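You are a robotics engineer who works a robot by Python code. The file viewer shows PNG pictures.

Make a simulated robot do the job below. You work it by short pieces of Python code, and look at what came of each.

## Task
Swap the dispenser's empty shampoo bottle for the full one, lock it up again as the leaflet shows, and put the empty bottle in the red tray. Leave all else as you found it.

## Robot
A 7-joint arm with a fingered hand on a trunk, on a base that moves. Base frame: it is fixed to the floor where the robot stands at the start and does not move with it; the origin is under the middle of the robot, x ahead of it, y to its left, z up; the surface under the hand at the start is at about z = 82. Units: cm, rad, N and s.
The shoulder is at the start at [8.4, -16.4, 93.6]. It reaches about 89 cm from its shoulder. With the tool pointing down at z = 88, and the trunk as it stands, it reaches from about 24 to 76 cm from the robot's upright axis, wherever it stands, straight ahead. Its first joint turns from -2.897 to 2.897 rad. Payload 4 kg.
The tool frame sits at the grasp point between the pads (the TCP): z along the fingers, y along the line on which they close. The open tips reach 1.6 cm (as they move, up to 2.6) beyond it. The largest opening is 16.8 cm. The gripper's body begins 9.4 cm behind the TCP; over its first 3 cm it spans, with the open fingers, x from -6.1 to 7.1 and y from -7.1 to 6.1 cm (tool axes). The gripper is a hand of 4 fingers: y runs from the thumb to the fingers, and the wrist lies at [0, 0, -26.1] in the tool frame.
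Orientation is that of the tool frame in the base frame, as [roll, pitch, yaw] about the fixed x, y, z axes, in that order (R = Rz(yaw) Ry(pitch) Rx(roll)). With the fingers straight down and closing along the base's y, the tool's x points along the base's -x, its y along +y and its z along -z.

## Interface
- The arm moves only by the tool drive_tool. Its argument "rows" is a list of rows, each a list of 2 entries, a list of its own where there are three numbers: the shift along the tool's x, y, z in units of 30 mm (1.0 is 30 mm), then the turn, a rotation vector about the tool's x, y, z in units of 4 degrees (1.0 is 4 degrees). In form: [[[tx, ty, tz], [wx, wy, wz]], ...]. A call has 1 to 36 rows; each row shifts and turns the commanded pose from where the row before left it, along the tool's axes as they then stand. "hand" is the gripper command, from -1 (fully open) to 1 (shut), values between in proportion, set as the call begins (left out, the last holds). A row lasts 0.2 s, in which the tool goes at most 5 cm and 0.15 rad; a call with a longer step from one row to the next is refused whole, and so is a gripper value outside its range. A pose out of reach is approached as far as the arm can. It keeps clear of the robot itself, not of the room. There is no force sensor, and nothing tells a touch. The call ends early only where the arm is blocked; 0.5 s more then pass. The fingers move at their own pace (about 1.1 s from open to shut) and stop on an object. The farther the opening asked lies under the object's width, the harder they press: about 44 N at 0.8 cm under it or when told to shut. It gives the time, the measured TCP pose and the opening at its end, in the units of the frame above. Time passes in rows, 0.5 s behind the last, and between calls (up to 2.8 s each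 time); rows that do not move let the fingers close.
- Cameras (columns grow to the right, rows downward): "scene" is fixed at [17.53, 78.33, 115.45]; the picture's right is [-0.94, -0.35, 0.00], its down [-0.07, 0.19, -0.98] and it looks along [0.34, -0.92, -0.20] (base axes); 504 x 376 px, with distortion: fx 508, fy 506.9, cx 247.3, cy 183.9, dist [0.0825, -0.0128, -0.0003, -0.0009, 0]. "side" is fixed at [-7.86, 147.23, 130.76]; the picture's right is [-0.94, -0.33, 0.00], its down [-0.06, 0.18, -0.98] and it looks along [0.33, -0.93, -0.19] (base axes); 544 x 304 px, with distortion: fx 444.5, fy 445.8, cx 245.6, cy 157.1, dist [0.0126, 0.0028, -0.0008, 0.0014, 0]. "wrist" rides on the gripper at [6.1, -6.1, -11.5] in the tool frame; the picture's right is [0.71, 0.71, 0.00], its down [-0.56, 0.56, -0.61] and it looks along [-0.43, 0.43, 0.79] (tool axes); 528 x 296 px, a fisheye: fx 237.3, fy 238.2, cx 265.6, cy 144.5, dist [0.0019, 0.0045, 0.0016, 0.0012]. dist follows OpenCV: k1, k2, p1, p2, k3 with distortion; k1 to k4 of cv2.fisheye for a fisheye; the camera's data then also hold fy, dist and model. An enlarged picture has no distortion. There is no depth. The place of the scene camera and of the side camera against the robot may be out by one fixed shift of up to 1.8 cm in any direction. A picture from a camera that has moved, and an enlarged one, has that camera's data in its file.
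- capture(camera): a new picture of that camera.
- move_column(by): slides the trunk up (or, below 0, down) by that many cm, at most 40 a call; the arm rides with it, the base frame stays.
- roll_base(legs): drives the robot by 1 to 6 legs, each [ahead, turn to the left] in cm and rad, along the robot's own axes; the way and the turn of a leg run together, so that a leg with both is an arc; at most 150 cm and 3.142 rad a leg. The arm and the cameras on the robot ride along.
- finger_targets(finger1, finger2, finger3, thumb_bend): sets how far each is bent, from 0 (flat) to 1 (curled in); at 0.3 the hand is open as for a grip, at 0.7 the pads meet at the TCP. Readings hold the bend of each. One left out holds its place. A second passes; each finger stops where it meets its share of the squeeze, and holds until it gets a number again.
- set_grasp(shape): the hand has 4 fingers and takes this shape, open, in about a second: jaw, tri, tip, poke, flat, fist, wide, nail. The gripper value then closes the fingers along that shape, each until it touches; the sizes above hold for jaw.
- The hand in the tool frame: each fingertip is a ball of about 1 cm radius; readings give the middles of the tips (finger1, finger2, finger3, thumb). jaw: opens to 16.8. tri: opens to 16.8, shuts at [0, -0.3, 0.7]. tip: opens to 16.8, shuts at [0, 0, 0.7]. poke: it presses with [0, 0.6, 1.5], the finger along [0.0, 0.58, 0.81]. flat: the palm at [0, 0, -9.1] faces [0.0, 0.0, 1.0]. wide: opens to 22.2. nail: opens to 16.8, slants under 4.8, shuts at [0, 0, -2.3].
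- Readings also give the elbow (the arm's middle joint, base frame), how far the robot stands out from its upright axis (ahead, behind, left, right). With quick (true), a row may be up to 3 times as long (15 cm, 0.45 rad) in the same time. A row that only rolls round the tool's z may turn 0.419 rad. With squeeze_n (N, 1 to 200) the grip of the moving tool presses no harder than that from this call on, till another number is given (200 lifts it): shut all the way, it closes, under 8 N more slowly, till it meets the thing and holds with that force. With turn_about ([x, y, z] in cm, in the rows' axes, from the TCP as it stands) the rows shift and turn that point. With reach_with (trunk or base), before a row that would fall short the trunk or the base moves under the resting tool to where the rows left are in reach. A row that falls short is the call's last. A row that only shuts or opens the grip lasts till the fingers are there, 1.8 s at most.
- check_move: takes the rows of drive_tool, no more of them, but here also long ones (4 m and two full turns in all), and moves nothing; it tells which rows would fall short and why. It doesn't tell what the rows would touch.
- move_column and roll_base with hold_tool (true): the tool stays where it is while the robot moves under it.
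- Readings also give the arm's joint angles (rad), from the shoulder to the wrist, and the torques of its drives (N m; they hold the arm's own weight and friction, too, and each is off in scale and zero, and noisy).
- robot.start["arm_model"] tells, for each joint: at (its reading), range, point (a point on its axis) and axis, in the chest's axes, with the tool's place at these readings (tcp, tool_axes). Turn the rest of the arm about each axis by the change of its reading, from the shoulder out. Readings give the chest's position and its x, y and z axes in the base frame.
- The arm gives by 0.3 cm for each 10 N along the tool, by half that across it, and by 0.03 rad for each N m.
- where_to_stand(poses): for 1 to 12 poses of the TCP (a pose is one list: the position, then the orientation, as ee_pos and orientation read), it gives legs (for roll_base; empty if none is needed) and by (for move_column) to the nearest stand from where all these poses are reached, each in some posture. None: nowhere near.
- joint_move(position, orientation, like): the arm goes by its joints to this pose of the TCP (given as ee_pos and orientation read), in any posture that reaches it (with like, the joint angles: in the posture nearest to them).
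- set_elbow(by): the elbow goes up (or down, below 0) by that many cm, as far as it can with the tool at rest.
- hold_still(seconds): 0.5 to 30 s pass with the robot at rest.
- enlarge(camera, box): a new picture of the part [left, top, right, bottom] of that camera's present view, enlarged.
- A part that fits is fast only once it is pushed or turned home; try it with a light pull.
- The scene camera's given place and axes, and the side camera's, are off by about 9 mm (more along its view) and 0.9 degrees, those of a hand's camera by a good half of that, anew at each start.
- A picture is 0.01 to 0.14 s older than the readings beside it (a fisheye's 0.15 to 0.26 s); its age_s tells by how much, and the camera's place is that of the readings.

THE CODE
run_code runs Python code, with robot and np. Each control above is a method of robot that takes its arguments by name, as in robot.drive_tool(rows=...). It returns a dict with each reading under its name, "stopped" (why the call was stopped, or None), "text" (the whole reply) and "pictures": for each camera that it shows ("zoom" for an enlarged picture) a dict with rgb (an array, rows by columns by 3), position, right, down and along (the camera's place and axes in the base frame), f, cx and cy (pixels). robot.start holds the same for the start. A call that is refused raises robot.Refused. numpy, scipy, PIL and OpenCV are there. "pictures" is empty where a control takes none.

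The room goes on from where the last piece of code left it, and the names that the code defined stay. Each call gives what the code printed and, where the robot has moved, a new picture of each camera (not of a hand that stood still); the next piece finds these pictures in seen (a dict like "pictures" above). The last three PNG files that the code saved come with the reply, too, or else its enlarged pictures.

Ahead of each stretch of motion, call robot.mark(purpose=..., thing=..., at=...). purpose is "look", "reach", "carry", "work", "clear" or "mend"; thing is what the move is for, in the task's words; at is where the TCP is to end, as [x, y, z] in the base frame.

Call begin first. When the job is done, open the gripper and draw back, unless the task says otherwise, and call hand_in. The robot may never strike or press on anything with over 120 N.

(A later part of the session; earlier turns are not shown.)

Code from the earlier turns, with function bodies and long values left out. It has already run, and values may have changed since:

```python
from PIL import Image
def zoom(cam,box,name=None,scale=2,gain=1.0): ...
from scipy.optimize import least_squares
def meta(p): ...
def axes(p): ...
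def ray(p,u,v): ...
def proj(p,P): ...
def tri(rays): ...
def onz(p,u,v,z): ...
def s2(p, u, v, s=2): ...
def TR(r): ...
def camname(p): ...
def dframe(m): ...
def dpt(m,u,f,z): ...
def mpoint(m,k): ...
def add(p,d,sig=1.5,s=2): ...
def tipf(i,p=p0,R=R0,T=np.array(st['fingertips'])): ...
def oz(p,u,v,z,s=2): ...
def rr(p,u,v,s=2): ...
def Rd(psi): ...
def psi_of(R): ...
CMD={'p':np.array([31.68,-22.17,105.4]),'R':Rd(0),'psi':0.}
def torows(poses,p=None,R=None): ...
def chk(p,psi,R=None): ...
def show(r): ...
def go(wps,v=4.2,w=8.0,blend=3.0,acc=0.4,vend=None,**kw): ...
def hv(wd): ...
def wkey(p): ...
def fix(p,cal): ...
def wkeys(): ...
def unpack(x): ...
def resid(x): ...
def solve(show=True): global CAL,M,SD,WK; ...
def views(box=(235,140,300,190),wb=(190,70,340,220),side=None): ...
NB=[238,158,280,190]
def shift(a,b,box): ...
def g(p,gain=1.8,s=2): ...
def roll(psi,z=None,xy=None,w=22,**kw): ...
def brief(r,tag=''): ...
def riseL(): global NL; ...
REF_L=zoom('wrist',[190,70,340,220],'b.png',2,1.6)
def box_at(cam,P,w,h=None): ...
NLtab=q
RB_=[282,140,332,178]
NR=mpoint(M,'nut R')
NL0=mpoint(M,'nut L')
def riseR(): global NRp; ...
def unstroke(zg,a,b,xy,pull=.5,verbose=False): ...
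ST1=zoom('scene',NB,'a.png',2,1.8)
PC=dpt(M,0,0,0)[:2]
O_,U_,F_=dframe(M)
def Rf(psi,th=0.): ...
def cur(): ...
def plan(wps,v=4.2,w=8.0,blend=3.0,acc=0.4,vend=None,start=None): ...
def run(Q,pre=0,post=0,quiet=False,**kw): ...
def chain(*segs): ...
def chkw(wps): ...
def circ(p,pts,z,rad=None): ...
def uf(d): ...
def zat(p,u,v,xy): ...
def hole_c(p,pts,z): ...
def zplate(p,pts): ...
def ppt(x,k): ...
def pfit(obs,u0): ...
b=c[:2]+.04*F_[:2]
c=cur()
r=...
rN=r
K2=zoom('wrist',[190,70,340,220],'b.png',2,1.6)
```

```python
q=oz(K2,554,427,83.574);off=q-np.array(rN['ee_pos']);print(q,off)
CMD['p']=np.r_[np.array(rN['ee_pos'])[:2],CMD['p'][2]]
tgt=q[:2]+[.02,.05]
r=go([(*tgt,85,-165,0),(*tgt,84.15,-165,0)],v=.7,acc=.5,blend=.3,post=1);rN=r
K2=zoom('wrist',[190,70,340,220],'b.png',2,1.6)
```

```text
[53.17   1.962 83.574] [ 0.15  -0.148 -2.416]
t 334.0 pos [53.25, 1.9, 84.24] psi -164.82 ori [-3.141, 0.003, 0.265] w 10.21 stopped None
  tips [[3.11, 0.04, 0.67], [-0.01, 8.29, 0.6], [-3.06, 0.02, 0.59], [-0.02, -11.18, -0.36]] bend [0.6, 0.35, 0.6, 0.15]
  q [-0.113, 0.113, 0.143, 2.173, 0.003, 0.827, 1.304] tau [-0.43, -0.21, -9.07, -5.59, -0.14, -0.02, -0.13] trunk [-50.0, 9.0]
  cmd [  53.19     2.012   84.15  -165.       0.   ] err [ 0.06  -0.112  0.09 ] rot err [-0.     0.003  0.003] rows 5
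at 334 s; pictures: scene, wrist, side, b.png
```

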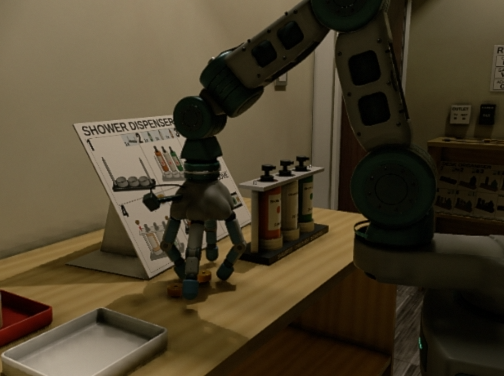

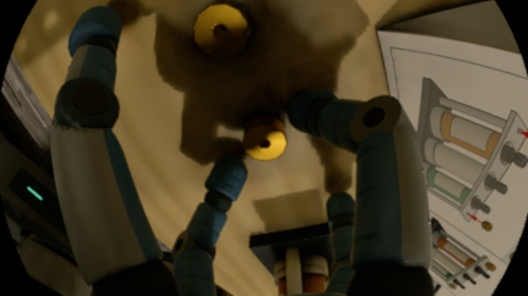

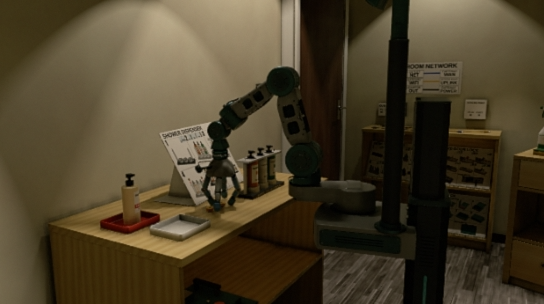

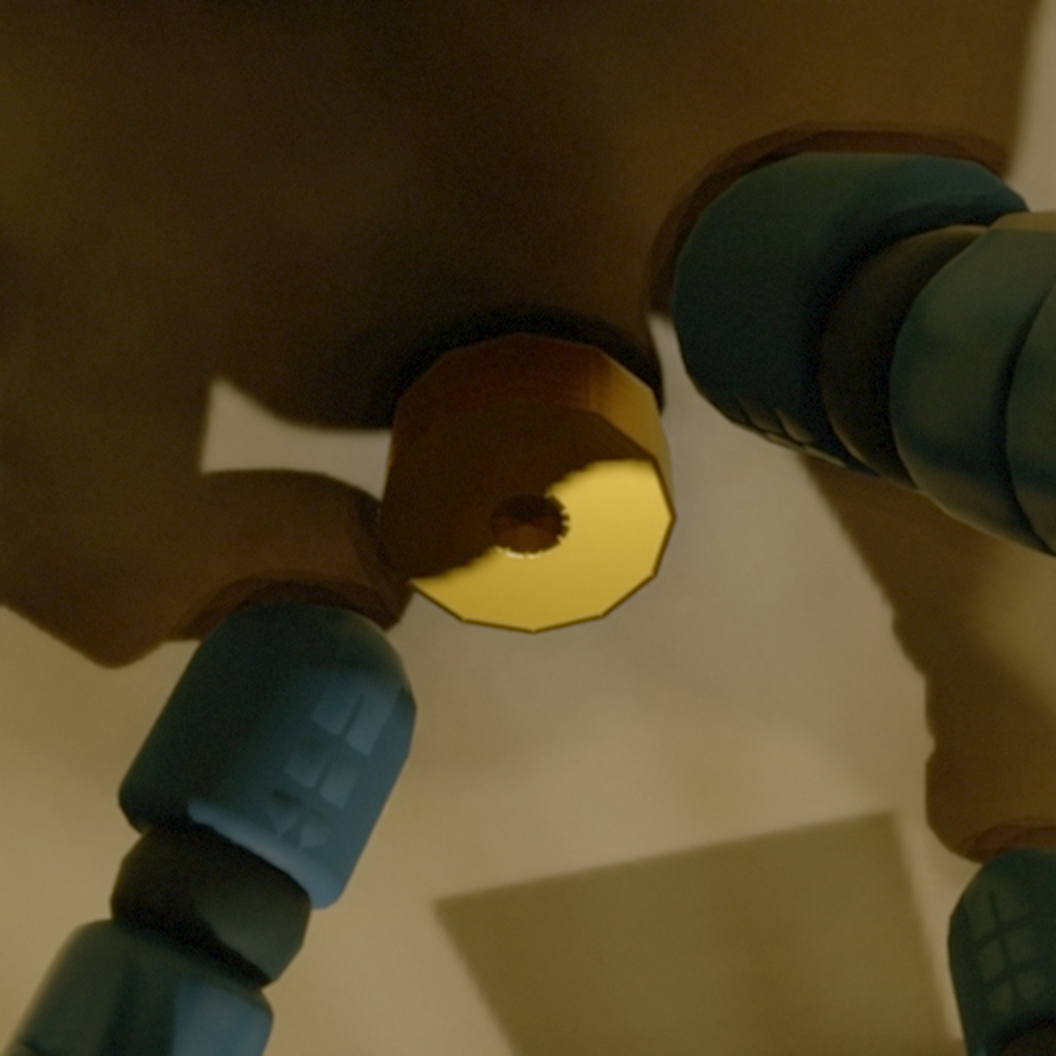

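```python
def axoff(u,v,d,psi):
    """base-frame offset of the nut from the hand's axis, from its pixel in the standard wrist zoom"""
    dx=(u-534.5)/107.;dy=(v-(508+64*(1.02-d)))/85.
    R=Rd(psi);return (R@np.array([.707,.707,0])*dx+R@np.array([-.707,.707,0])*dy)[:2]
o=axoff(528,525,84.24-83.574,-165);print(o)
c=cur();r=go([(*(c[:2]+o),84.08,-165,0)],v=.5,acc=1,quiet=True)
r=robot.finger_targets(finger1=0.7,finger3=0.7);brief(r,'shut')
robot.mark(purpose='carry',thing='left thumb nut',at=[float(NL0[0]),float(NL0[1]),99.6])
c=cur();r=go([(c[0],c[1],86,-165,0)],v=.8,acc=.4,pre=3)
K2=zoom('wrist',[190,70,340,220],'b.png',2,1.6);K1=zoom('scene',box_at('scene',[c[0],c[1],85],60),'a.png',2,1.8)
```

```text
[-0.019  0.088]
shut t 335.8 err [ 0.09 -0.23  0.03] psi -164.8 f1 [2.19 0.97] f3 [-2.13  0.91] tau [-0.4, -0.08, -8.89, -5.66, -0.14, 0.18, -0.07] 
t 337.6 pos [53.17, 1.93, 86.04] psi -164.82 ori [-3.141, 0.001, 0.265] w 10.04 stopped None
  tips [[2.06, 0.05, 1.05], [-0.01, 8.29, 0.6], [-2.1, -0.03, 1.21], [-0.02, -11.18, -0.36]] bend [0.63, 0.35, 0.63, 0.15]
  q [-0.117, 0.113, 0.103, 2.15, 0.003, 0.89, 1.306] tau [-0.78, -0.3, -8.57, -6.37, -0.1, 0.12, -0.06] trunk [-50.0, 9.0]
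  cmd [  53.171    2.1     86.    -165.       0.   ] err [-0.001 -0.17   0.04 ] rot err [0.    0.001 0.003] rows 7
at 338 s; pictures: scene, wrist, side, b.png, a.png
```

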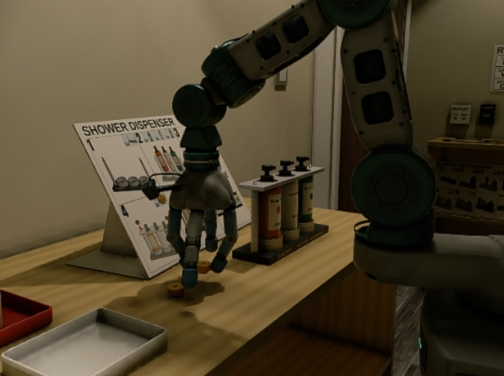

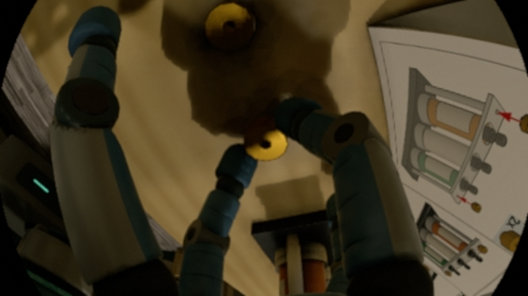

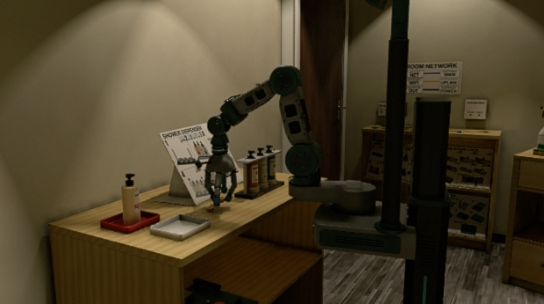

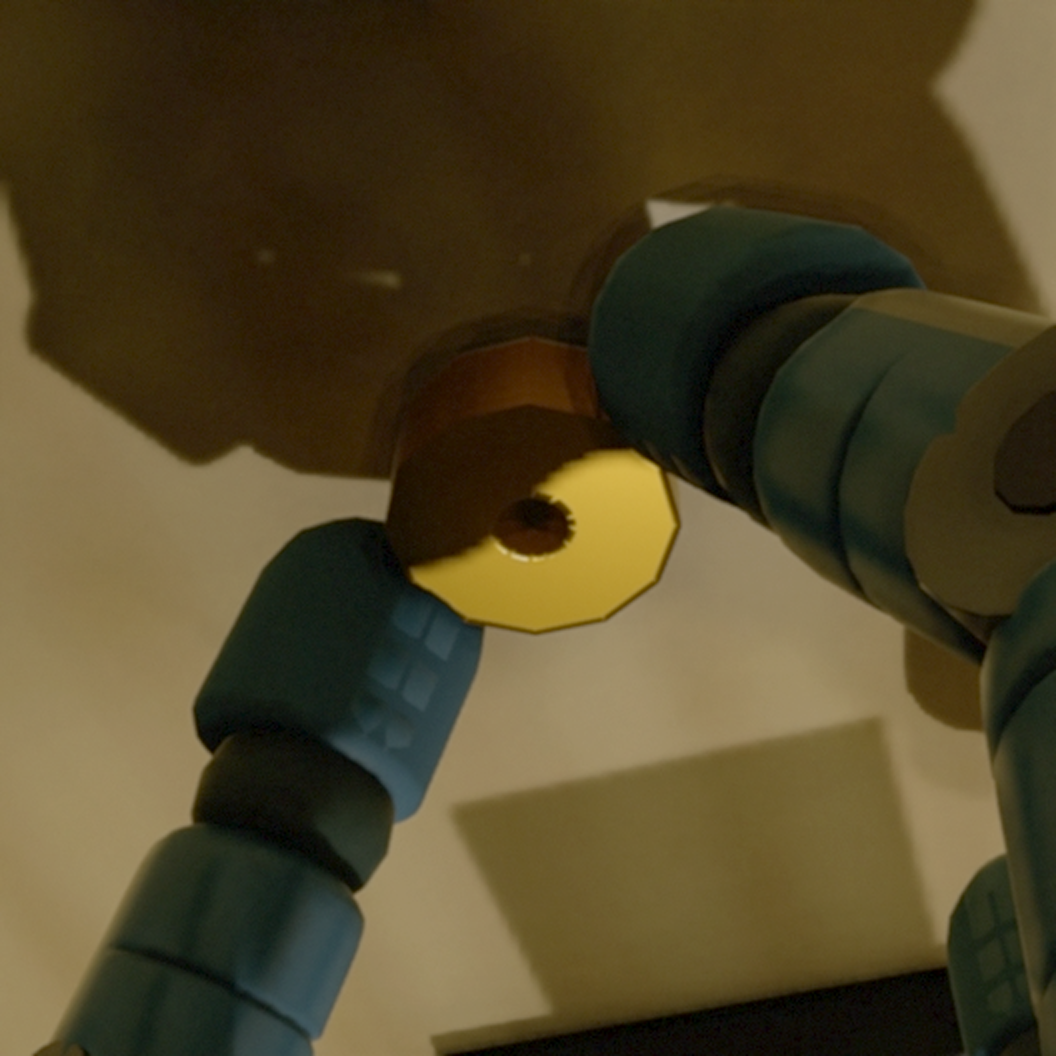

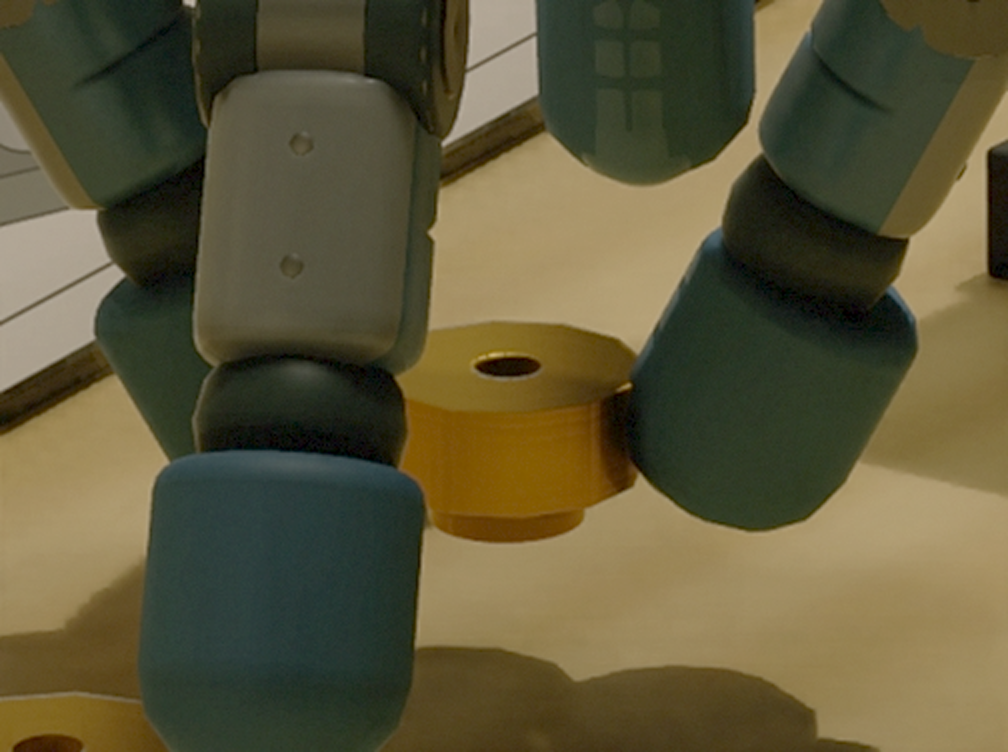

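```python
CMD['p']=CMD['p']+[.05,-.16,.04]
c=cur()
r=go([(c[0],c[1],95,-160,0),(*dpt(M,22,-1,0)[:2],102.8,-150,0),(*NL0[:2],102.8,-150,0),(*NL0[:2],100.25,-150,0)],v=3,acc=.25,vend=.15,blend=2.5,post=2);rN=r
K2=zoom('wrist',[190,70,340,220],'b.png',2,1.6);K1=zoom('scene',NB,'a.png',2,1.8);K3=zoom('side',[240,140,264,158],'c.png',2,1.8)
```

```text
t 341.1 pos [48.69, -11.38, 100.28] psi -149.86 ori [3.141, -0.002, 0.526] w 10.04 stopped None
  tips [[2.06, 0.05, 1.05], [-0.01, 8.29, 0.6], [-2.1, -0.03, 1.21], [-0.02, -11.18, -0.36]] bend [0.63, 0.35, 0.63, 0.15]
  q [0.211, 0.086, -0.176, 1.934, -0.012, 1.382, 0.761] tau [-0.64, -0.09, -5.99, -6.95, -0.03, 0.04, -0.13] trunk [-50.0, 9.0]
  cmd [  48.743  -11.52   100.25  -150.       0.   ] err [-0.053  0.14   0.03 ] rot err [ 0.    -0.002  0.002] rows 17
at 341 s; pictures: scene, wrist, side, b.png, a.png, c.png
```

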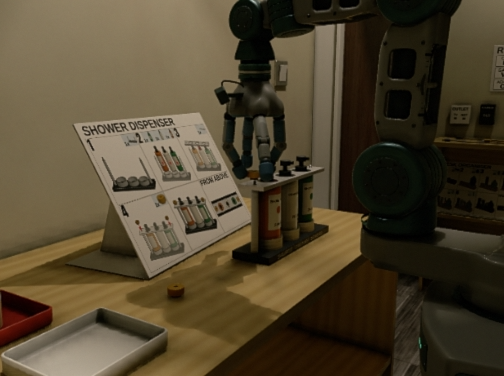

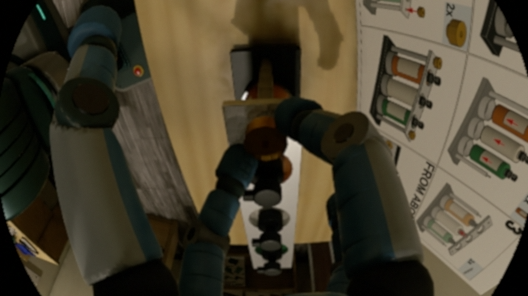

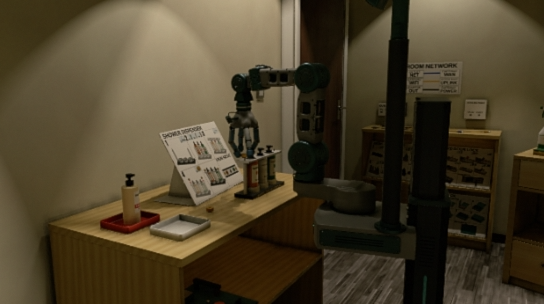

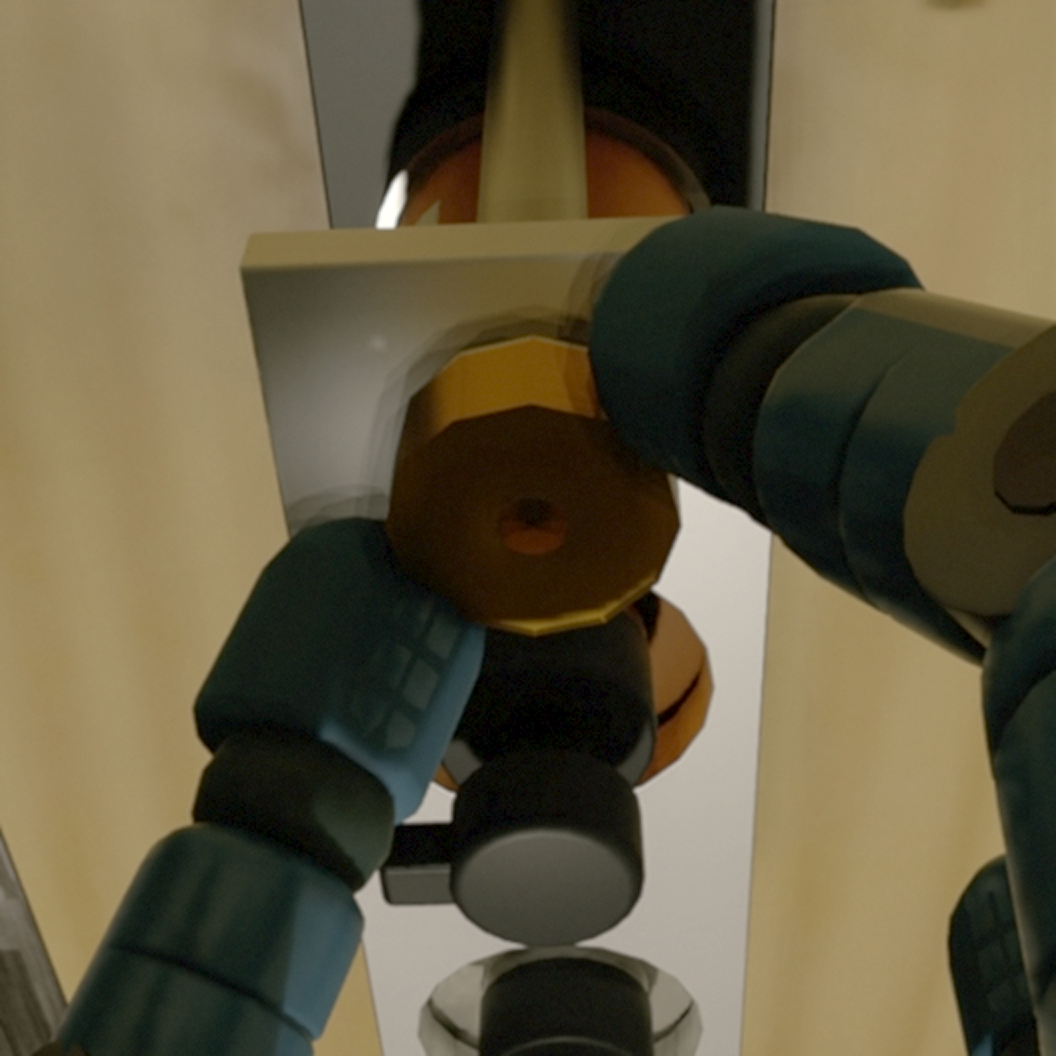

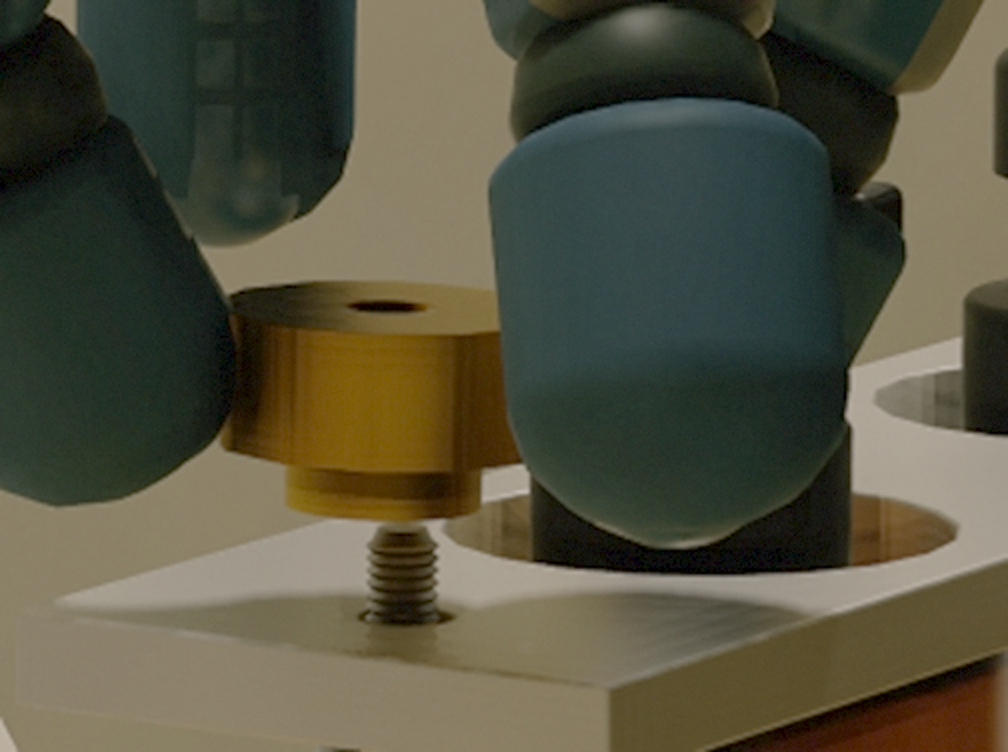

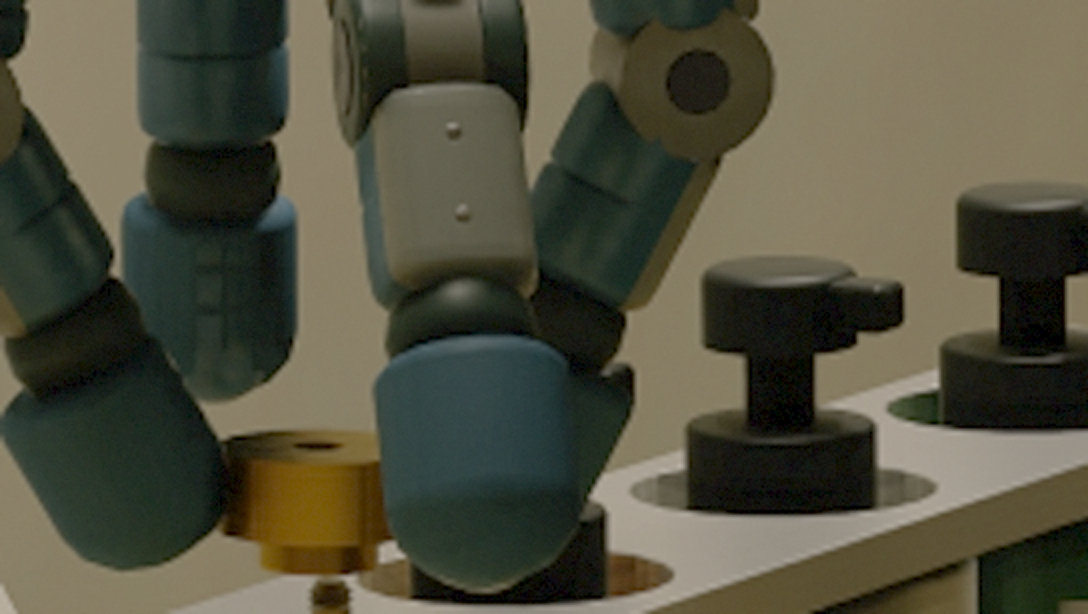

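```python
def nutpos(W,wuv,S,suv,cuv):
    """nut's top centre, with the wrist picture tied to a corner of the plate"""
    o,d=rr(W,*wuv);cpt=oz(W,*cuv[0],96.87);o=o+(cuv[1]-cpt)
    return tri([(o,d),rr(S,*suv)])
cFL=mpoint(M,'plate FL t')
a,ea=nutpos(REF_L,(536,537),ST1,(398,327),((250,290),cFL));print('ref',a,ea,uf(a-NL0))
b,eb=nutpos(K2,(533,527),K1,(388,306),((241,270),cFL+.03*F_));print('now',b,eb,uf(b-NL0))
print('raw',tri([rr(K2,533,527),rr(K1,388,306)]),tri([rr(REF_L,536,537),rr(ST1,398,327)]))
right=np.array(fix(K1,CAL)['right']);print('scene right in u,f',uf(right))
```

```text
ref [ 48.798 -11.511  99.217] [0.012820776537813416, 0.012820776537795755] [ 0.021 -0.052]
now [ 48.879 -11.559  99.385] [0.010243154068105838, 0.010243154068102105] [-0.008 -0.141]
raw (array([ 48.794, -11.392,  99.429]), [0.03646697957804955, 0.03646697957805482]) (array([ 48.775, -11.501,  99.229]), [0.007850834824326412, 0.007850834824307158])
scene right in u,f [-0.546  0.838]
at 341 s; pictures: none, as the robot has not moved
```

```python
A6=zoom('wrist',[220,30,320,130],'a.png',2,2.0);A7=zoom('wrist',[235,200,315,280],'b.png',2,1.8)
for k in['base FL t','base BL t','plate FL t']:print(k,proj(fix(A6,CAL),mpoint(M,k))*2+.5)
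for k in['plate FR t','plate BR t','pump 3','pump 2']:print(k,proj(fix(A7,CAL),mpoint(M,k))*2+.5)
print('stud R',proj(fix(A7,CAL),np.r_[NR[:2],97.58])*2+.5)
```

```text
base FL t [[124.042 275.003]]
base BL t [[838.791 247.753]]
plate FL t [[ 85.558 837.064]]
plate FR t [[264.745 855.139]]
plate BR t [[707.725 849.022]]
pump 3 [[480.76  912.536]]
pump 2 [[463.466 548.383]]
stud R [[484.03  860.915]]
at 341 s; pictures: a.png, b.png
```

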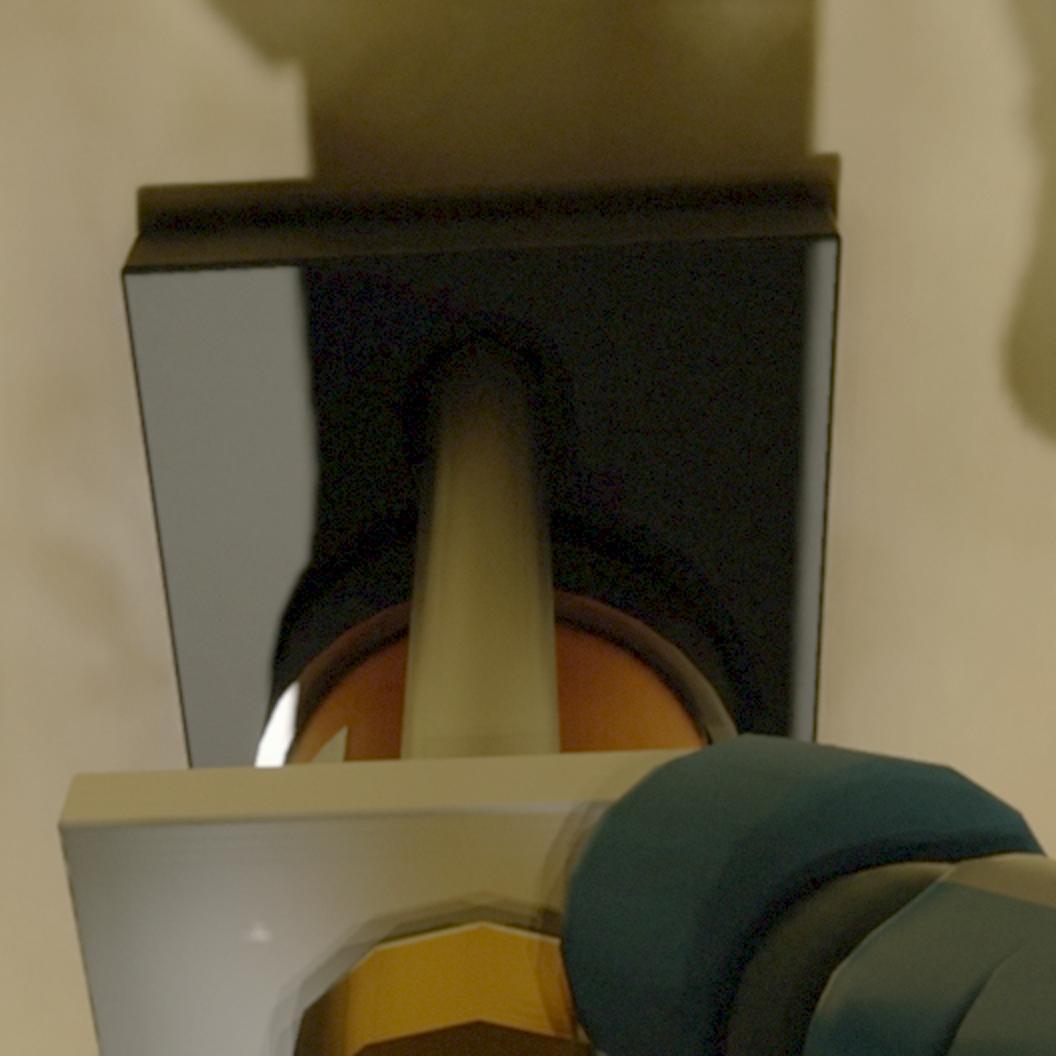

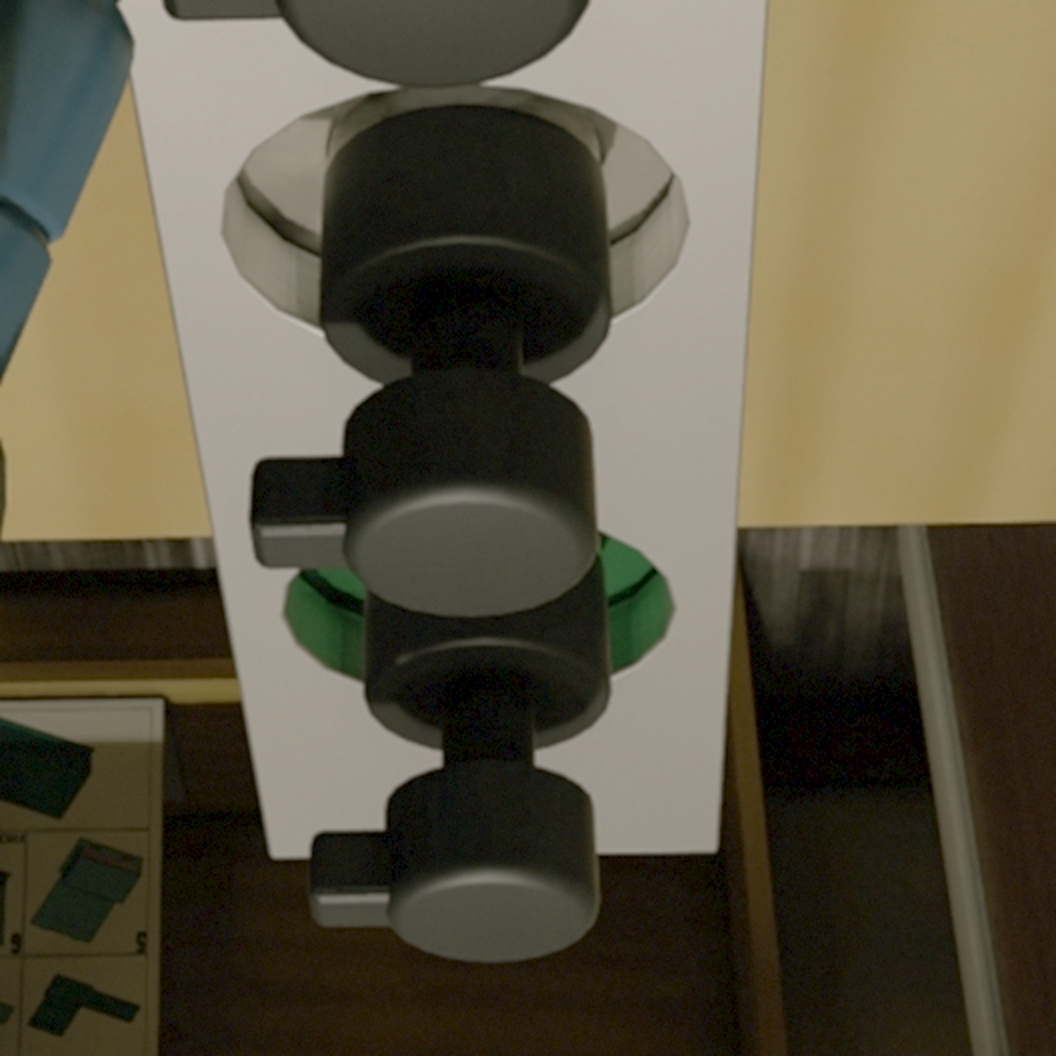

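```python
def tie(obs):
    key=wkey(obs[0][0])
    def res(x):
        c=dict(CAL);c[key]=x
        return np.r_[np.ravel([(proj(fix(p,c),mpoint(M,k))[0]*2+.5-np.array(uv))/4 for p,k,uv in obs]),x[:3]/.1,x[3:]/.003]
    s=least_squares(res,np.zeros(6));CAL[key]=s.x;return s.x,s.fun[:2*len(obs)]*4
print(tie([(A6,'base FL t',(122,273)),(A6,'base BL t',(838,235)),(A7,'pump 2',(470,553)),(A7,'pump 3',(493,917))]))
b,e=tri([rr(K2,533,527),rr(K1,388,306)]);print(b,e,uf(b-NL0))
print('plate corner',uf(oz(K2,241,270,96.87)-cFL))
s0=tri([rr(ST1,403,527),(np.r_[NL0[:2],0],np.array([0,0,1.]))]);print(s0)
```

```text
(array([-0.004,  0.011,  0.114,  0.   ,  0.001, -0.004]), array([-0.229, -2.439,  1.619,  5.076,  1.408, -1.293, -2.956, -0.562]))
[ 48.782 -11.394  99.435] [0.04941653846810512, 0.0494165384681028] [ 0.132 -0.011]
plate corner [0.06  0.164]
(array([ 48.743, -11.52 ,  97.595]), [0.0002320983255123559, 0.00023209832551426366])
at 341 s; pictures: none, as the robot has not moved
```

```python
c=cur();xy=c[:2]-.12*U_[:2]+.08*F_[:2]
r=go([(*xy,c[2]-.12,-150,0)],v=.2,acc=1,post=2);rN=r
K2=zoom('wrist',[190,70,340,220],'b.png',2,1.6);K1=zoom('scene',NB,'a.png',2,1.8)
```

```text
t 341.8 pos [48.62, -11.79, 100.14] psi -149.98 ori [3.141, -0.002, 0.524] w 10.04 stopped None
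  tips [[2.06, 0.05, 1.05], [-0.01, 8.29, 0.6], [-2.1, -0.03, 1.21], [-0.02, -11.18, -0.36]] bend [0.63, 0.35, 0.63, 0.15]
  q [0.215, 0.087, -0.182, 1.939, -0.012, 1.382, 0.756] tau [-0.53, -0.27, -5.82, -7.31, -0.03, 0.11, -0.11] trunk [-50.0, 9.0]
  cmd [  48.639  -11.62   100.13  -150.       0.   ] err [-0.019 -0.17   0.01 ] rot err [ 0.    -0.002  0.   ] rows 3
at 342 s; pictures: scene, wrist, side, b.png, a.png
```

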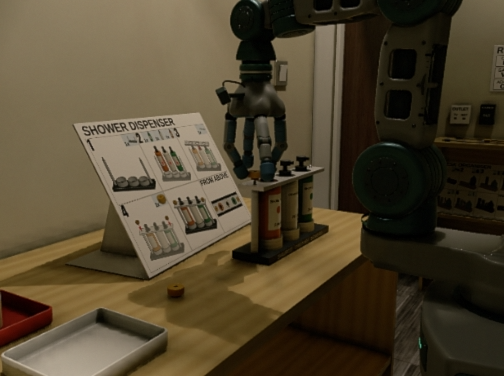

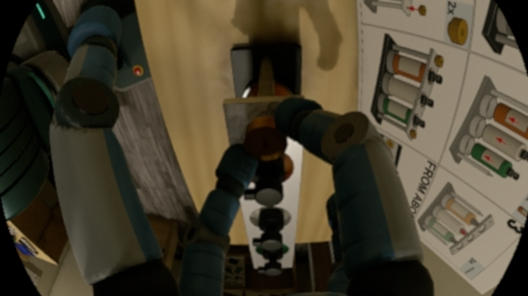

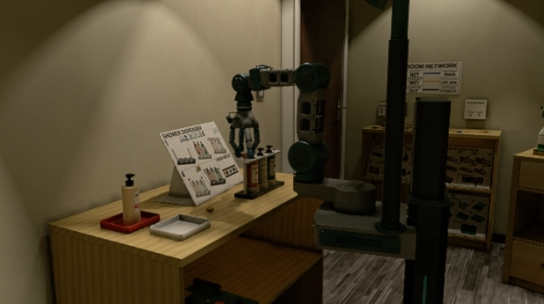

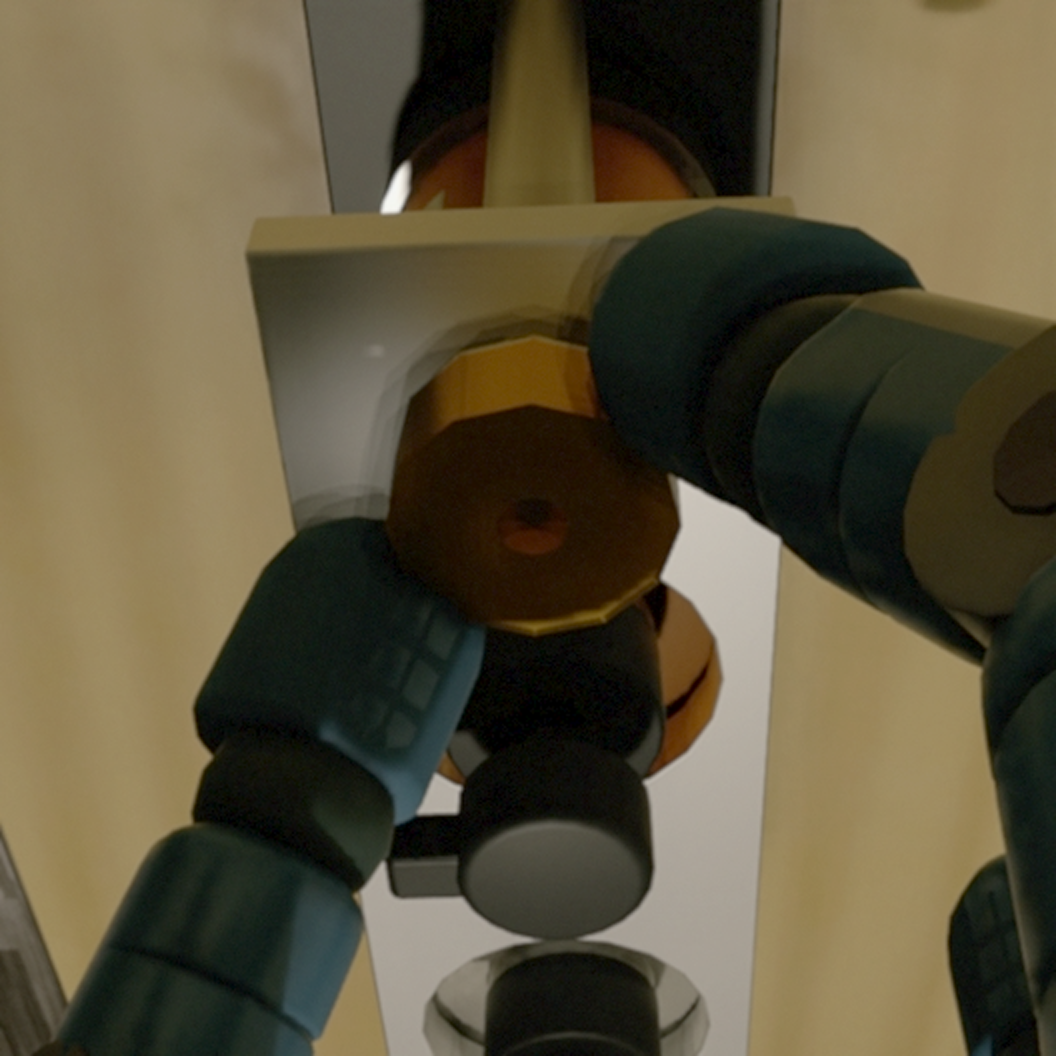

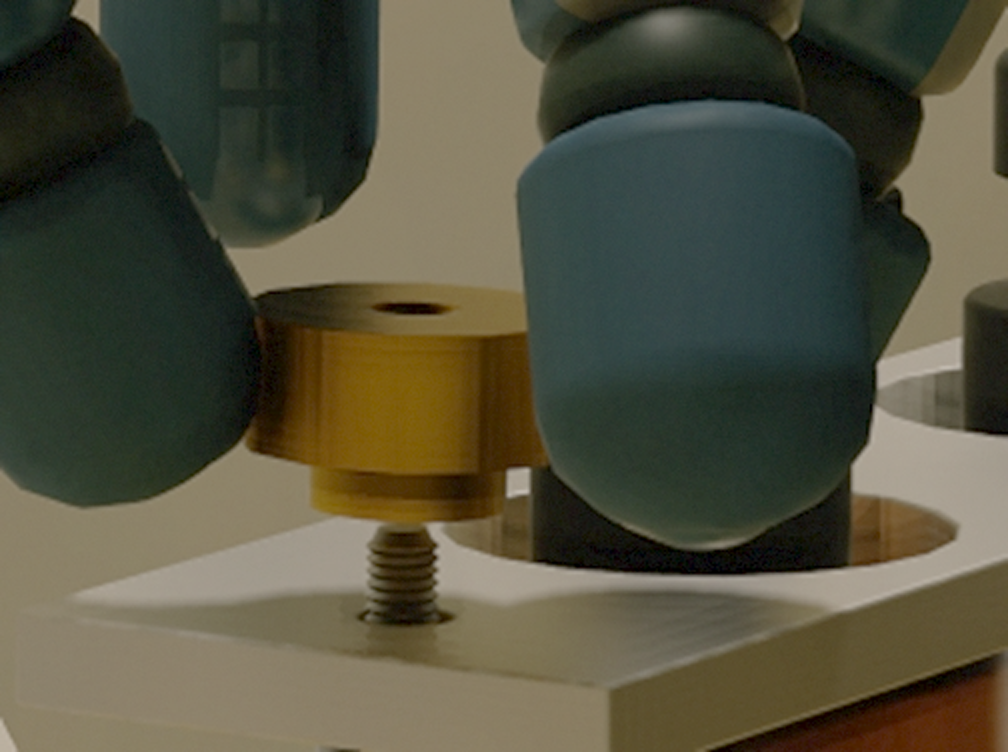

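```python
c=cur();xy=c[:2]+.08*U_[:2]
r=go([(*xy,c[2]-.1,-150,0),(*xy,c[2]-.36,-150,0)],v=.13,acc=1,blend=.02,post=2);rN=r
K2=zoom('wrist',[190,70,340,220],'b.png',2,1.6);K1=zoom('scene',NB,'a.png',2,1.8);print(riseL())
```

```text
t 342.9 pos [48.64, -11.53, 99.8] psi -149.86 ori [3.141, -0.002, 0.526] w 10.04 stopped None
  tips [[2.06, 0.05, 1.05], [-0.01, 8.29, 0.6], [-2.1, -0.03, 1.21], [-0.02, -11.18, -0.36]] bend [0.63, 0.35, 0.63, 0.15]
  q [0.213, 0.087, -0.18, 1.955, -0.01, 1.367, 0.756] tau [-0.45, -0.32, -6.19, -6.85, -0.09, 0.25, -0.1] trunk [-50.0, 9.0]
  cmd [  48.656  -11.542   99.77  -150.       0.   ] err [-0.016  0.012  0.03 ] rot err [ 0.    -0.002  0.002] rows 5
(np.float64(0.393), 0.97)
at 343 s; pictures: scene, wrist, side, b.png, a.png
```

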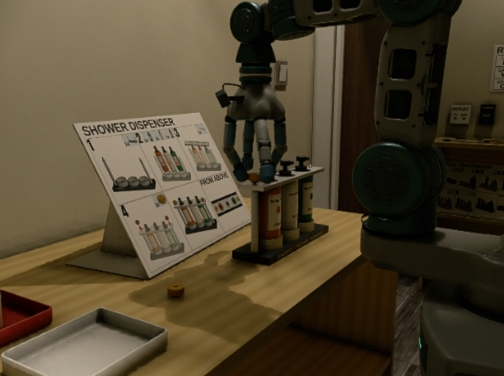

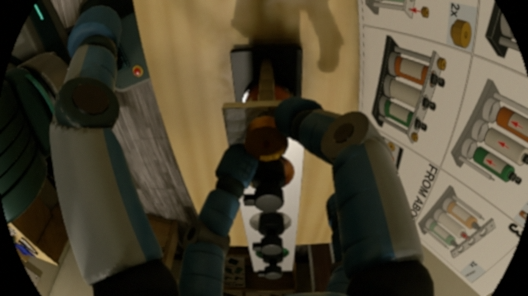

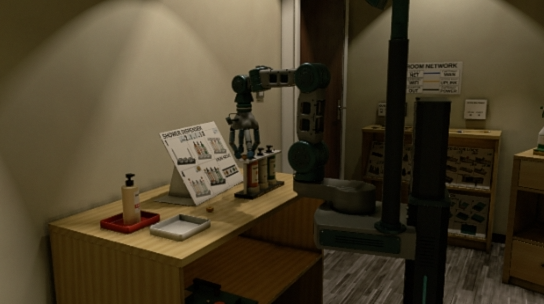

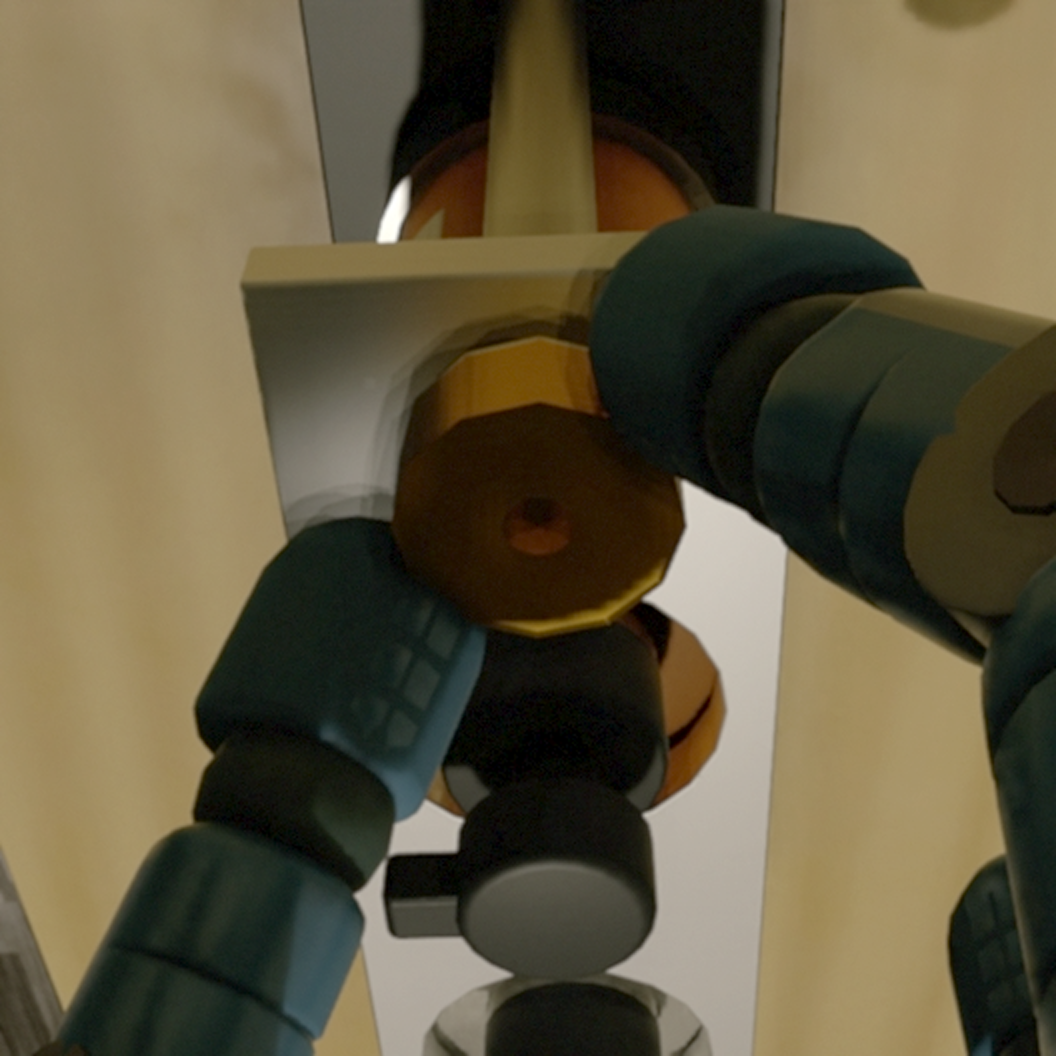

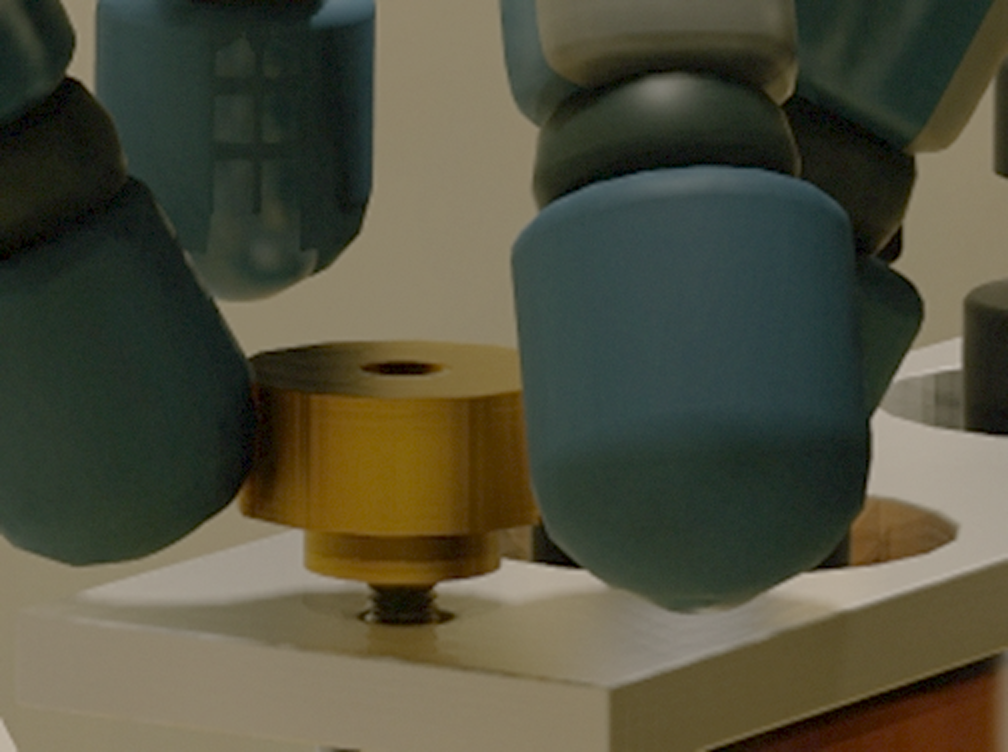

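```python
robot.mark(purpose='work',thing='left thumb nut',at=[float(NL0[0]),float(NL0[1]),99.2])
XYL=CMD['p'][:2]+[.04,0]
r=go([(*XYL,99.62,-160,0),(*XYL,99.58,-240,0)],w=8,acc=.5,post=1)
K2=zoom('wrist',[190,70,340,220],'b.png',2,1.6);K1=zoom('scene',NB,'a.png',2,1.8)
```

```text
t 346.0 pos [48.7, -11.5, 99.52] psi -239.76 ori [-3.139, 0.004, -1.043] w 10.03 stopped None
  tips [[2.2, -0.04, 1.05], [-0.01, 8.29, 0.6], [-2.01, -0.06, 1.25], [-0.02, -11.18, -0.36]] bend [0.63, 0.35, 0.63, 0.15]
  q [-0.028, 0.469, -0.136, 1.916, -0.019, 1.363, 2.19] tau [-0.35, 0.58, -6.07, -6.93, -0.07, 0.23, -0.02] trunk [-50.0, 9.0]
  cmd [  48.696  -11.542   99.58  -240.       0.   ] err [ 0.004  0.042 -0.06 ] rot err [ 0.005 -0.     0.004] rows 14
at 346 s; pictures: scene, wrist, side, b.png, a.png
```

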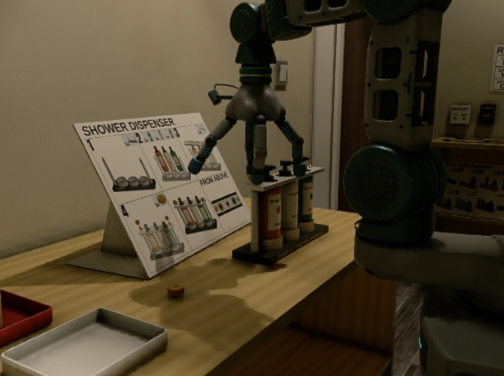

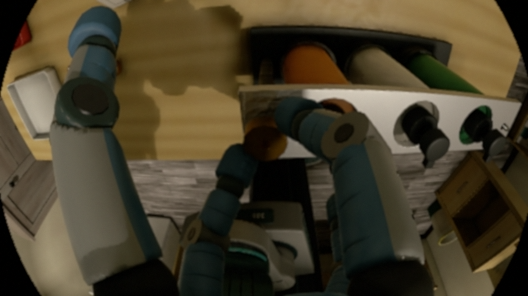

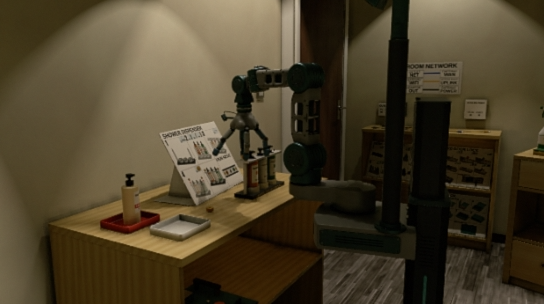

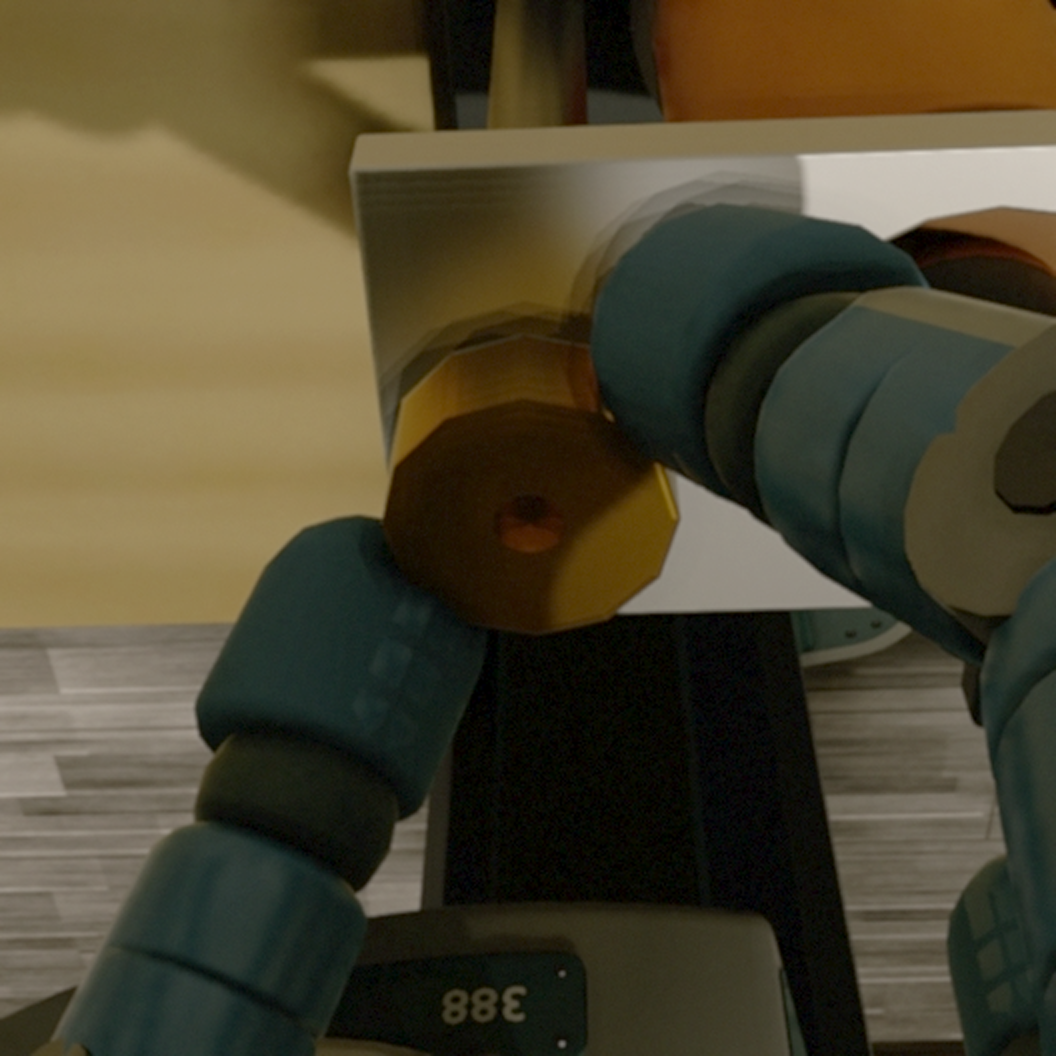

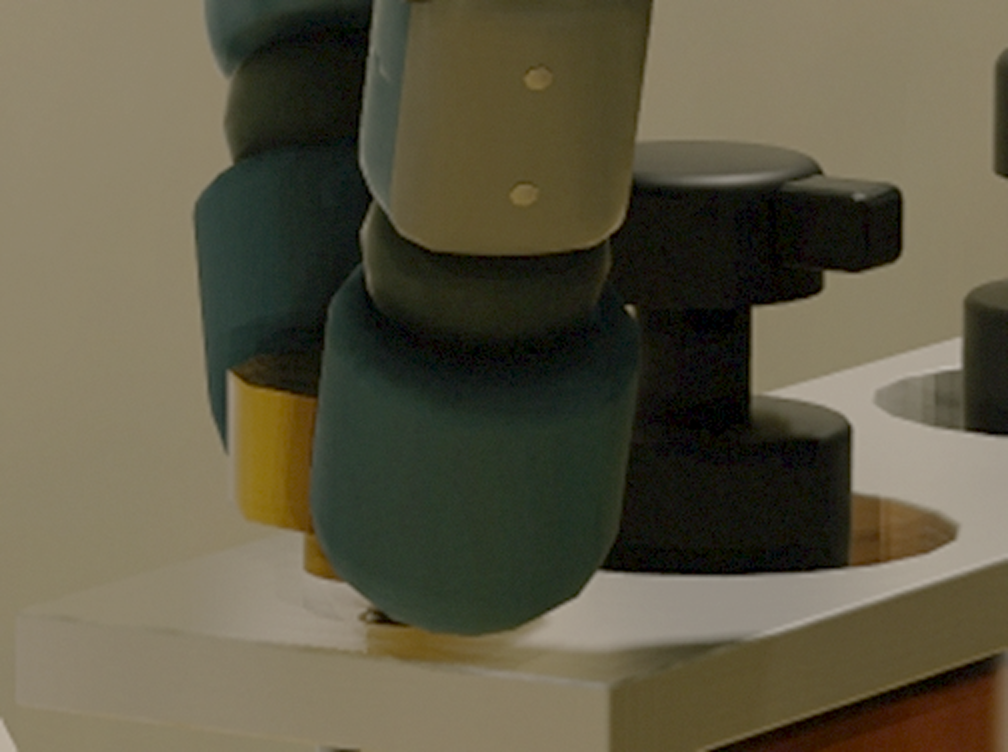

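```python
XYL=np.array([48.72,-11.54]);mL=1;hL=.37
def back(a,zg,xy):
    robot.finger_targets(finger1=0.61,finger3=0.61)
    return roll(a,zg,xy)
def fwd(b,w=18,dz=0.):
    robot.finger_targets(finger1=0.7,finger3=0.7)
    r=roll(b,CMD['p'][2]+dz if dz else None,w=w);brief(r,'turn');return r
for i in range(3):
    back(-150,99.05+hL,XYL);h,q=riseL();print('after',mL,'height',h,q)
    if q<.85 or h>hL+.06:break
    hL=h;r=fwd(-240);mL+=1
Image.fromarray(g(NL)).save('a.png')
```

```text
after 1 height 0.371 0.98
turn t 352.0 err [0.01 0.05 0.05] psi -240.0 f1 [2.18 1.05] f3 [-2.04  1.09] tau [0.18, 0.55, -6.15, -7.03, 0.01, 0.02, -0.04] 
after 2 height 0.346 0.98
turn t 357.8 err [-0.07  0.05 -0.04] psi -240.2 f1 [2.24 1.09] f3 [-2.07  1.06] tau [0.08, -0.27, -6.66, -6.67, 0.07, 0.16, -0.09] 
after 3 height 0.322 0.98
turn t 363.5 err [-0.06  0.06 -0.01] psi -240.1 f1 [2.15 1.06] f3 [-2.06  1.11] tau [0.3, -0.15, -6.52, -6.4, -0.09, 0.18, -0.08]
at 364 s; pictures: scene, wrist, side, a.png
```

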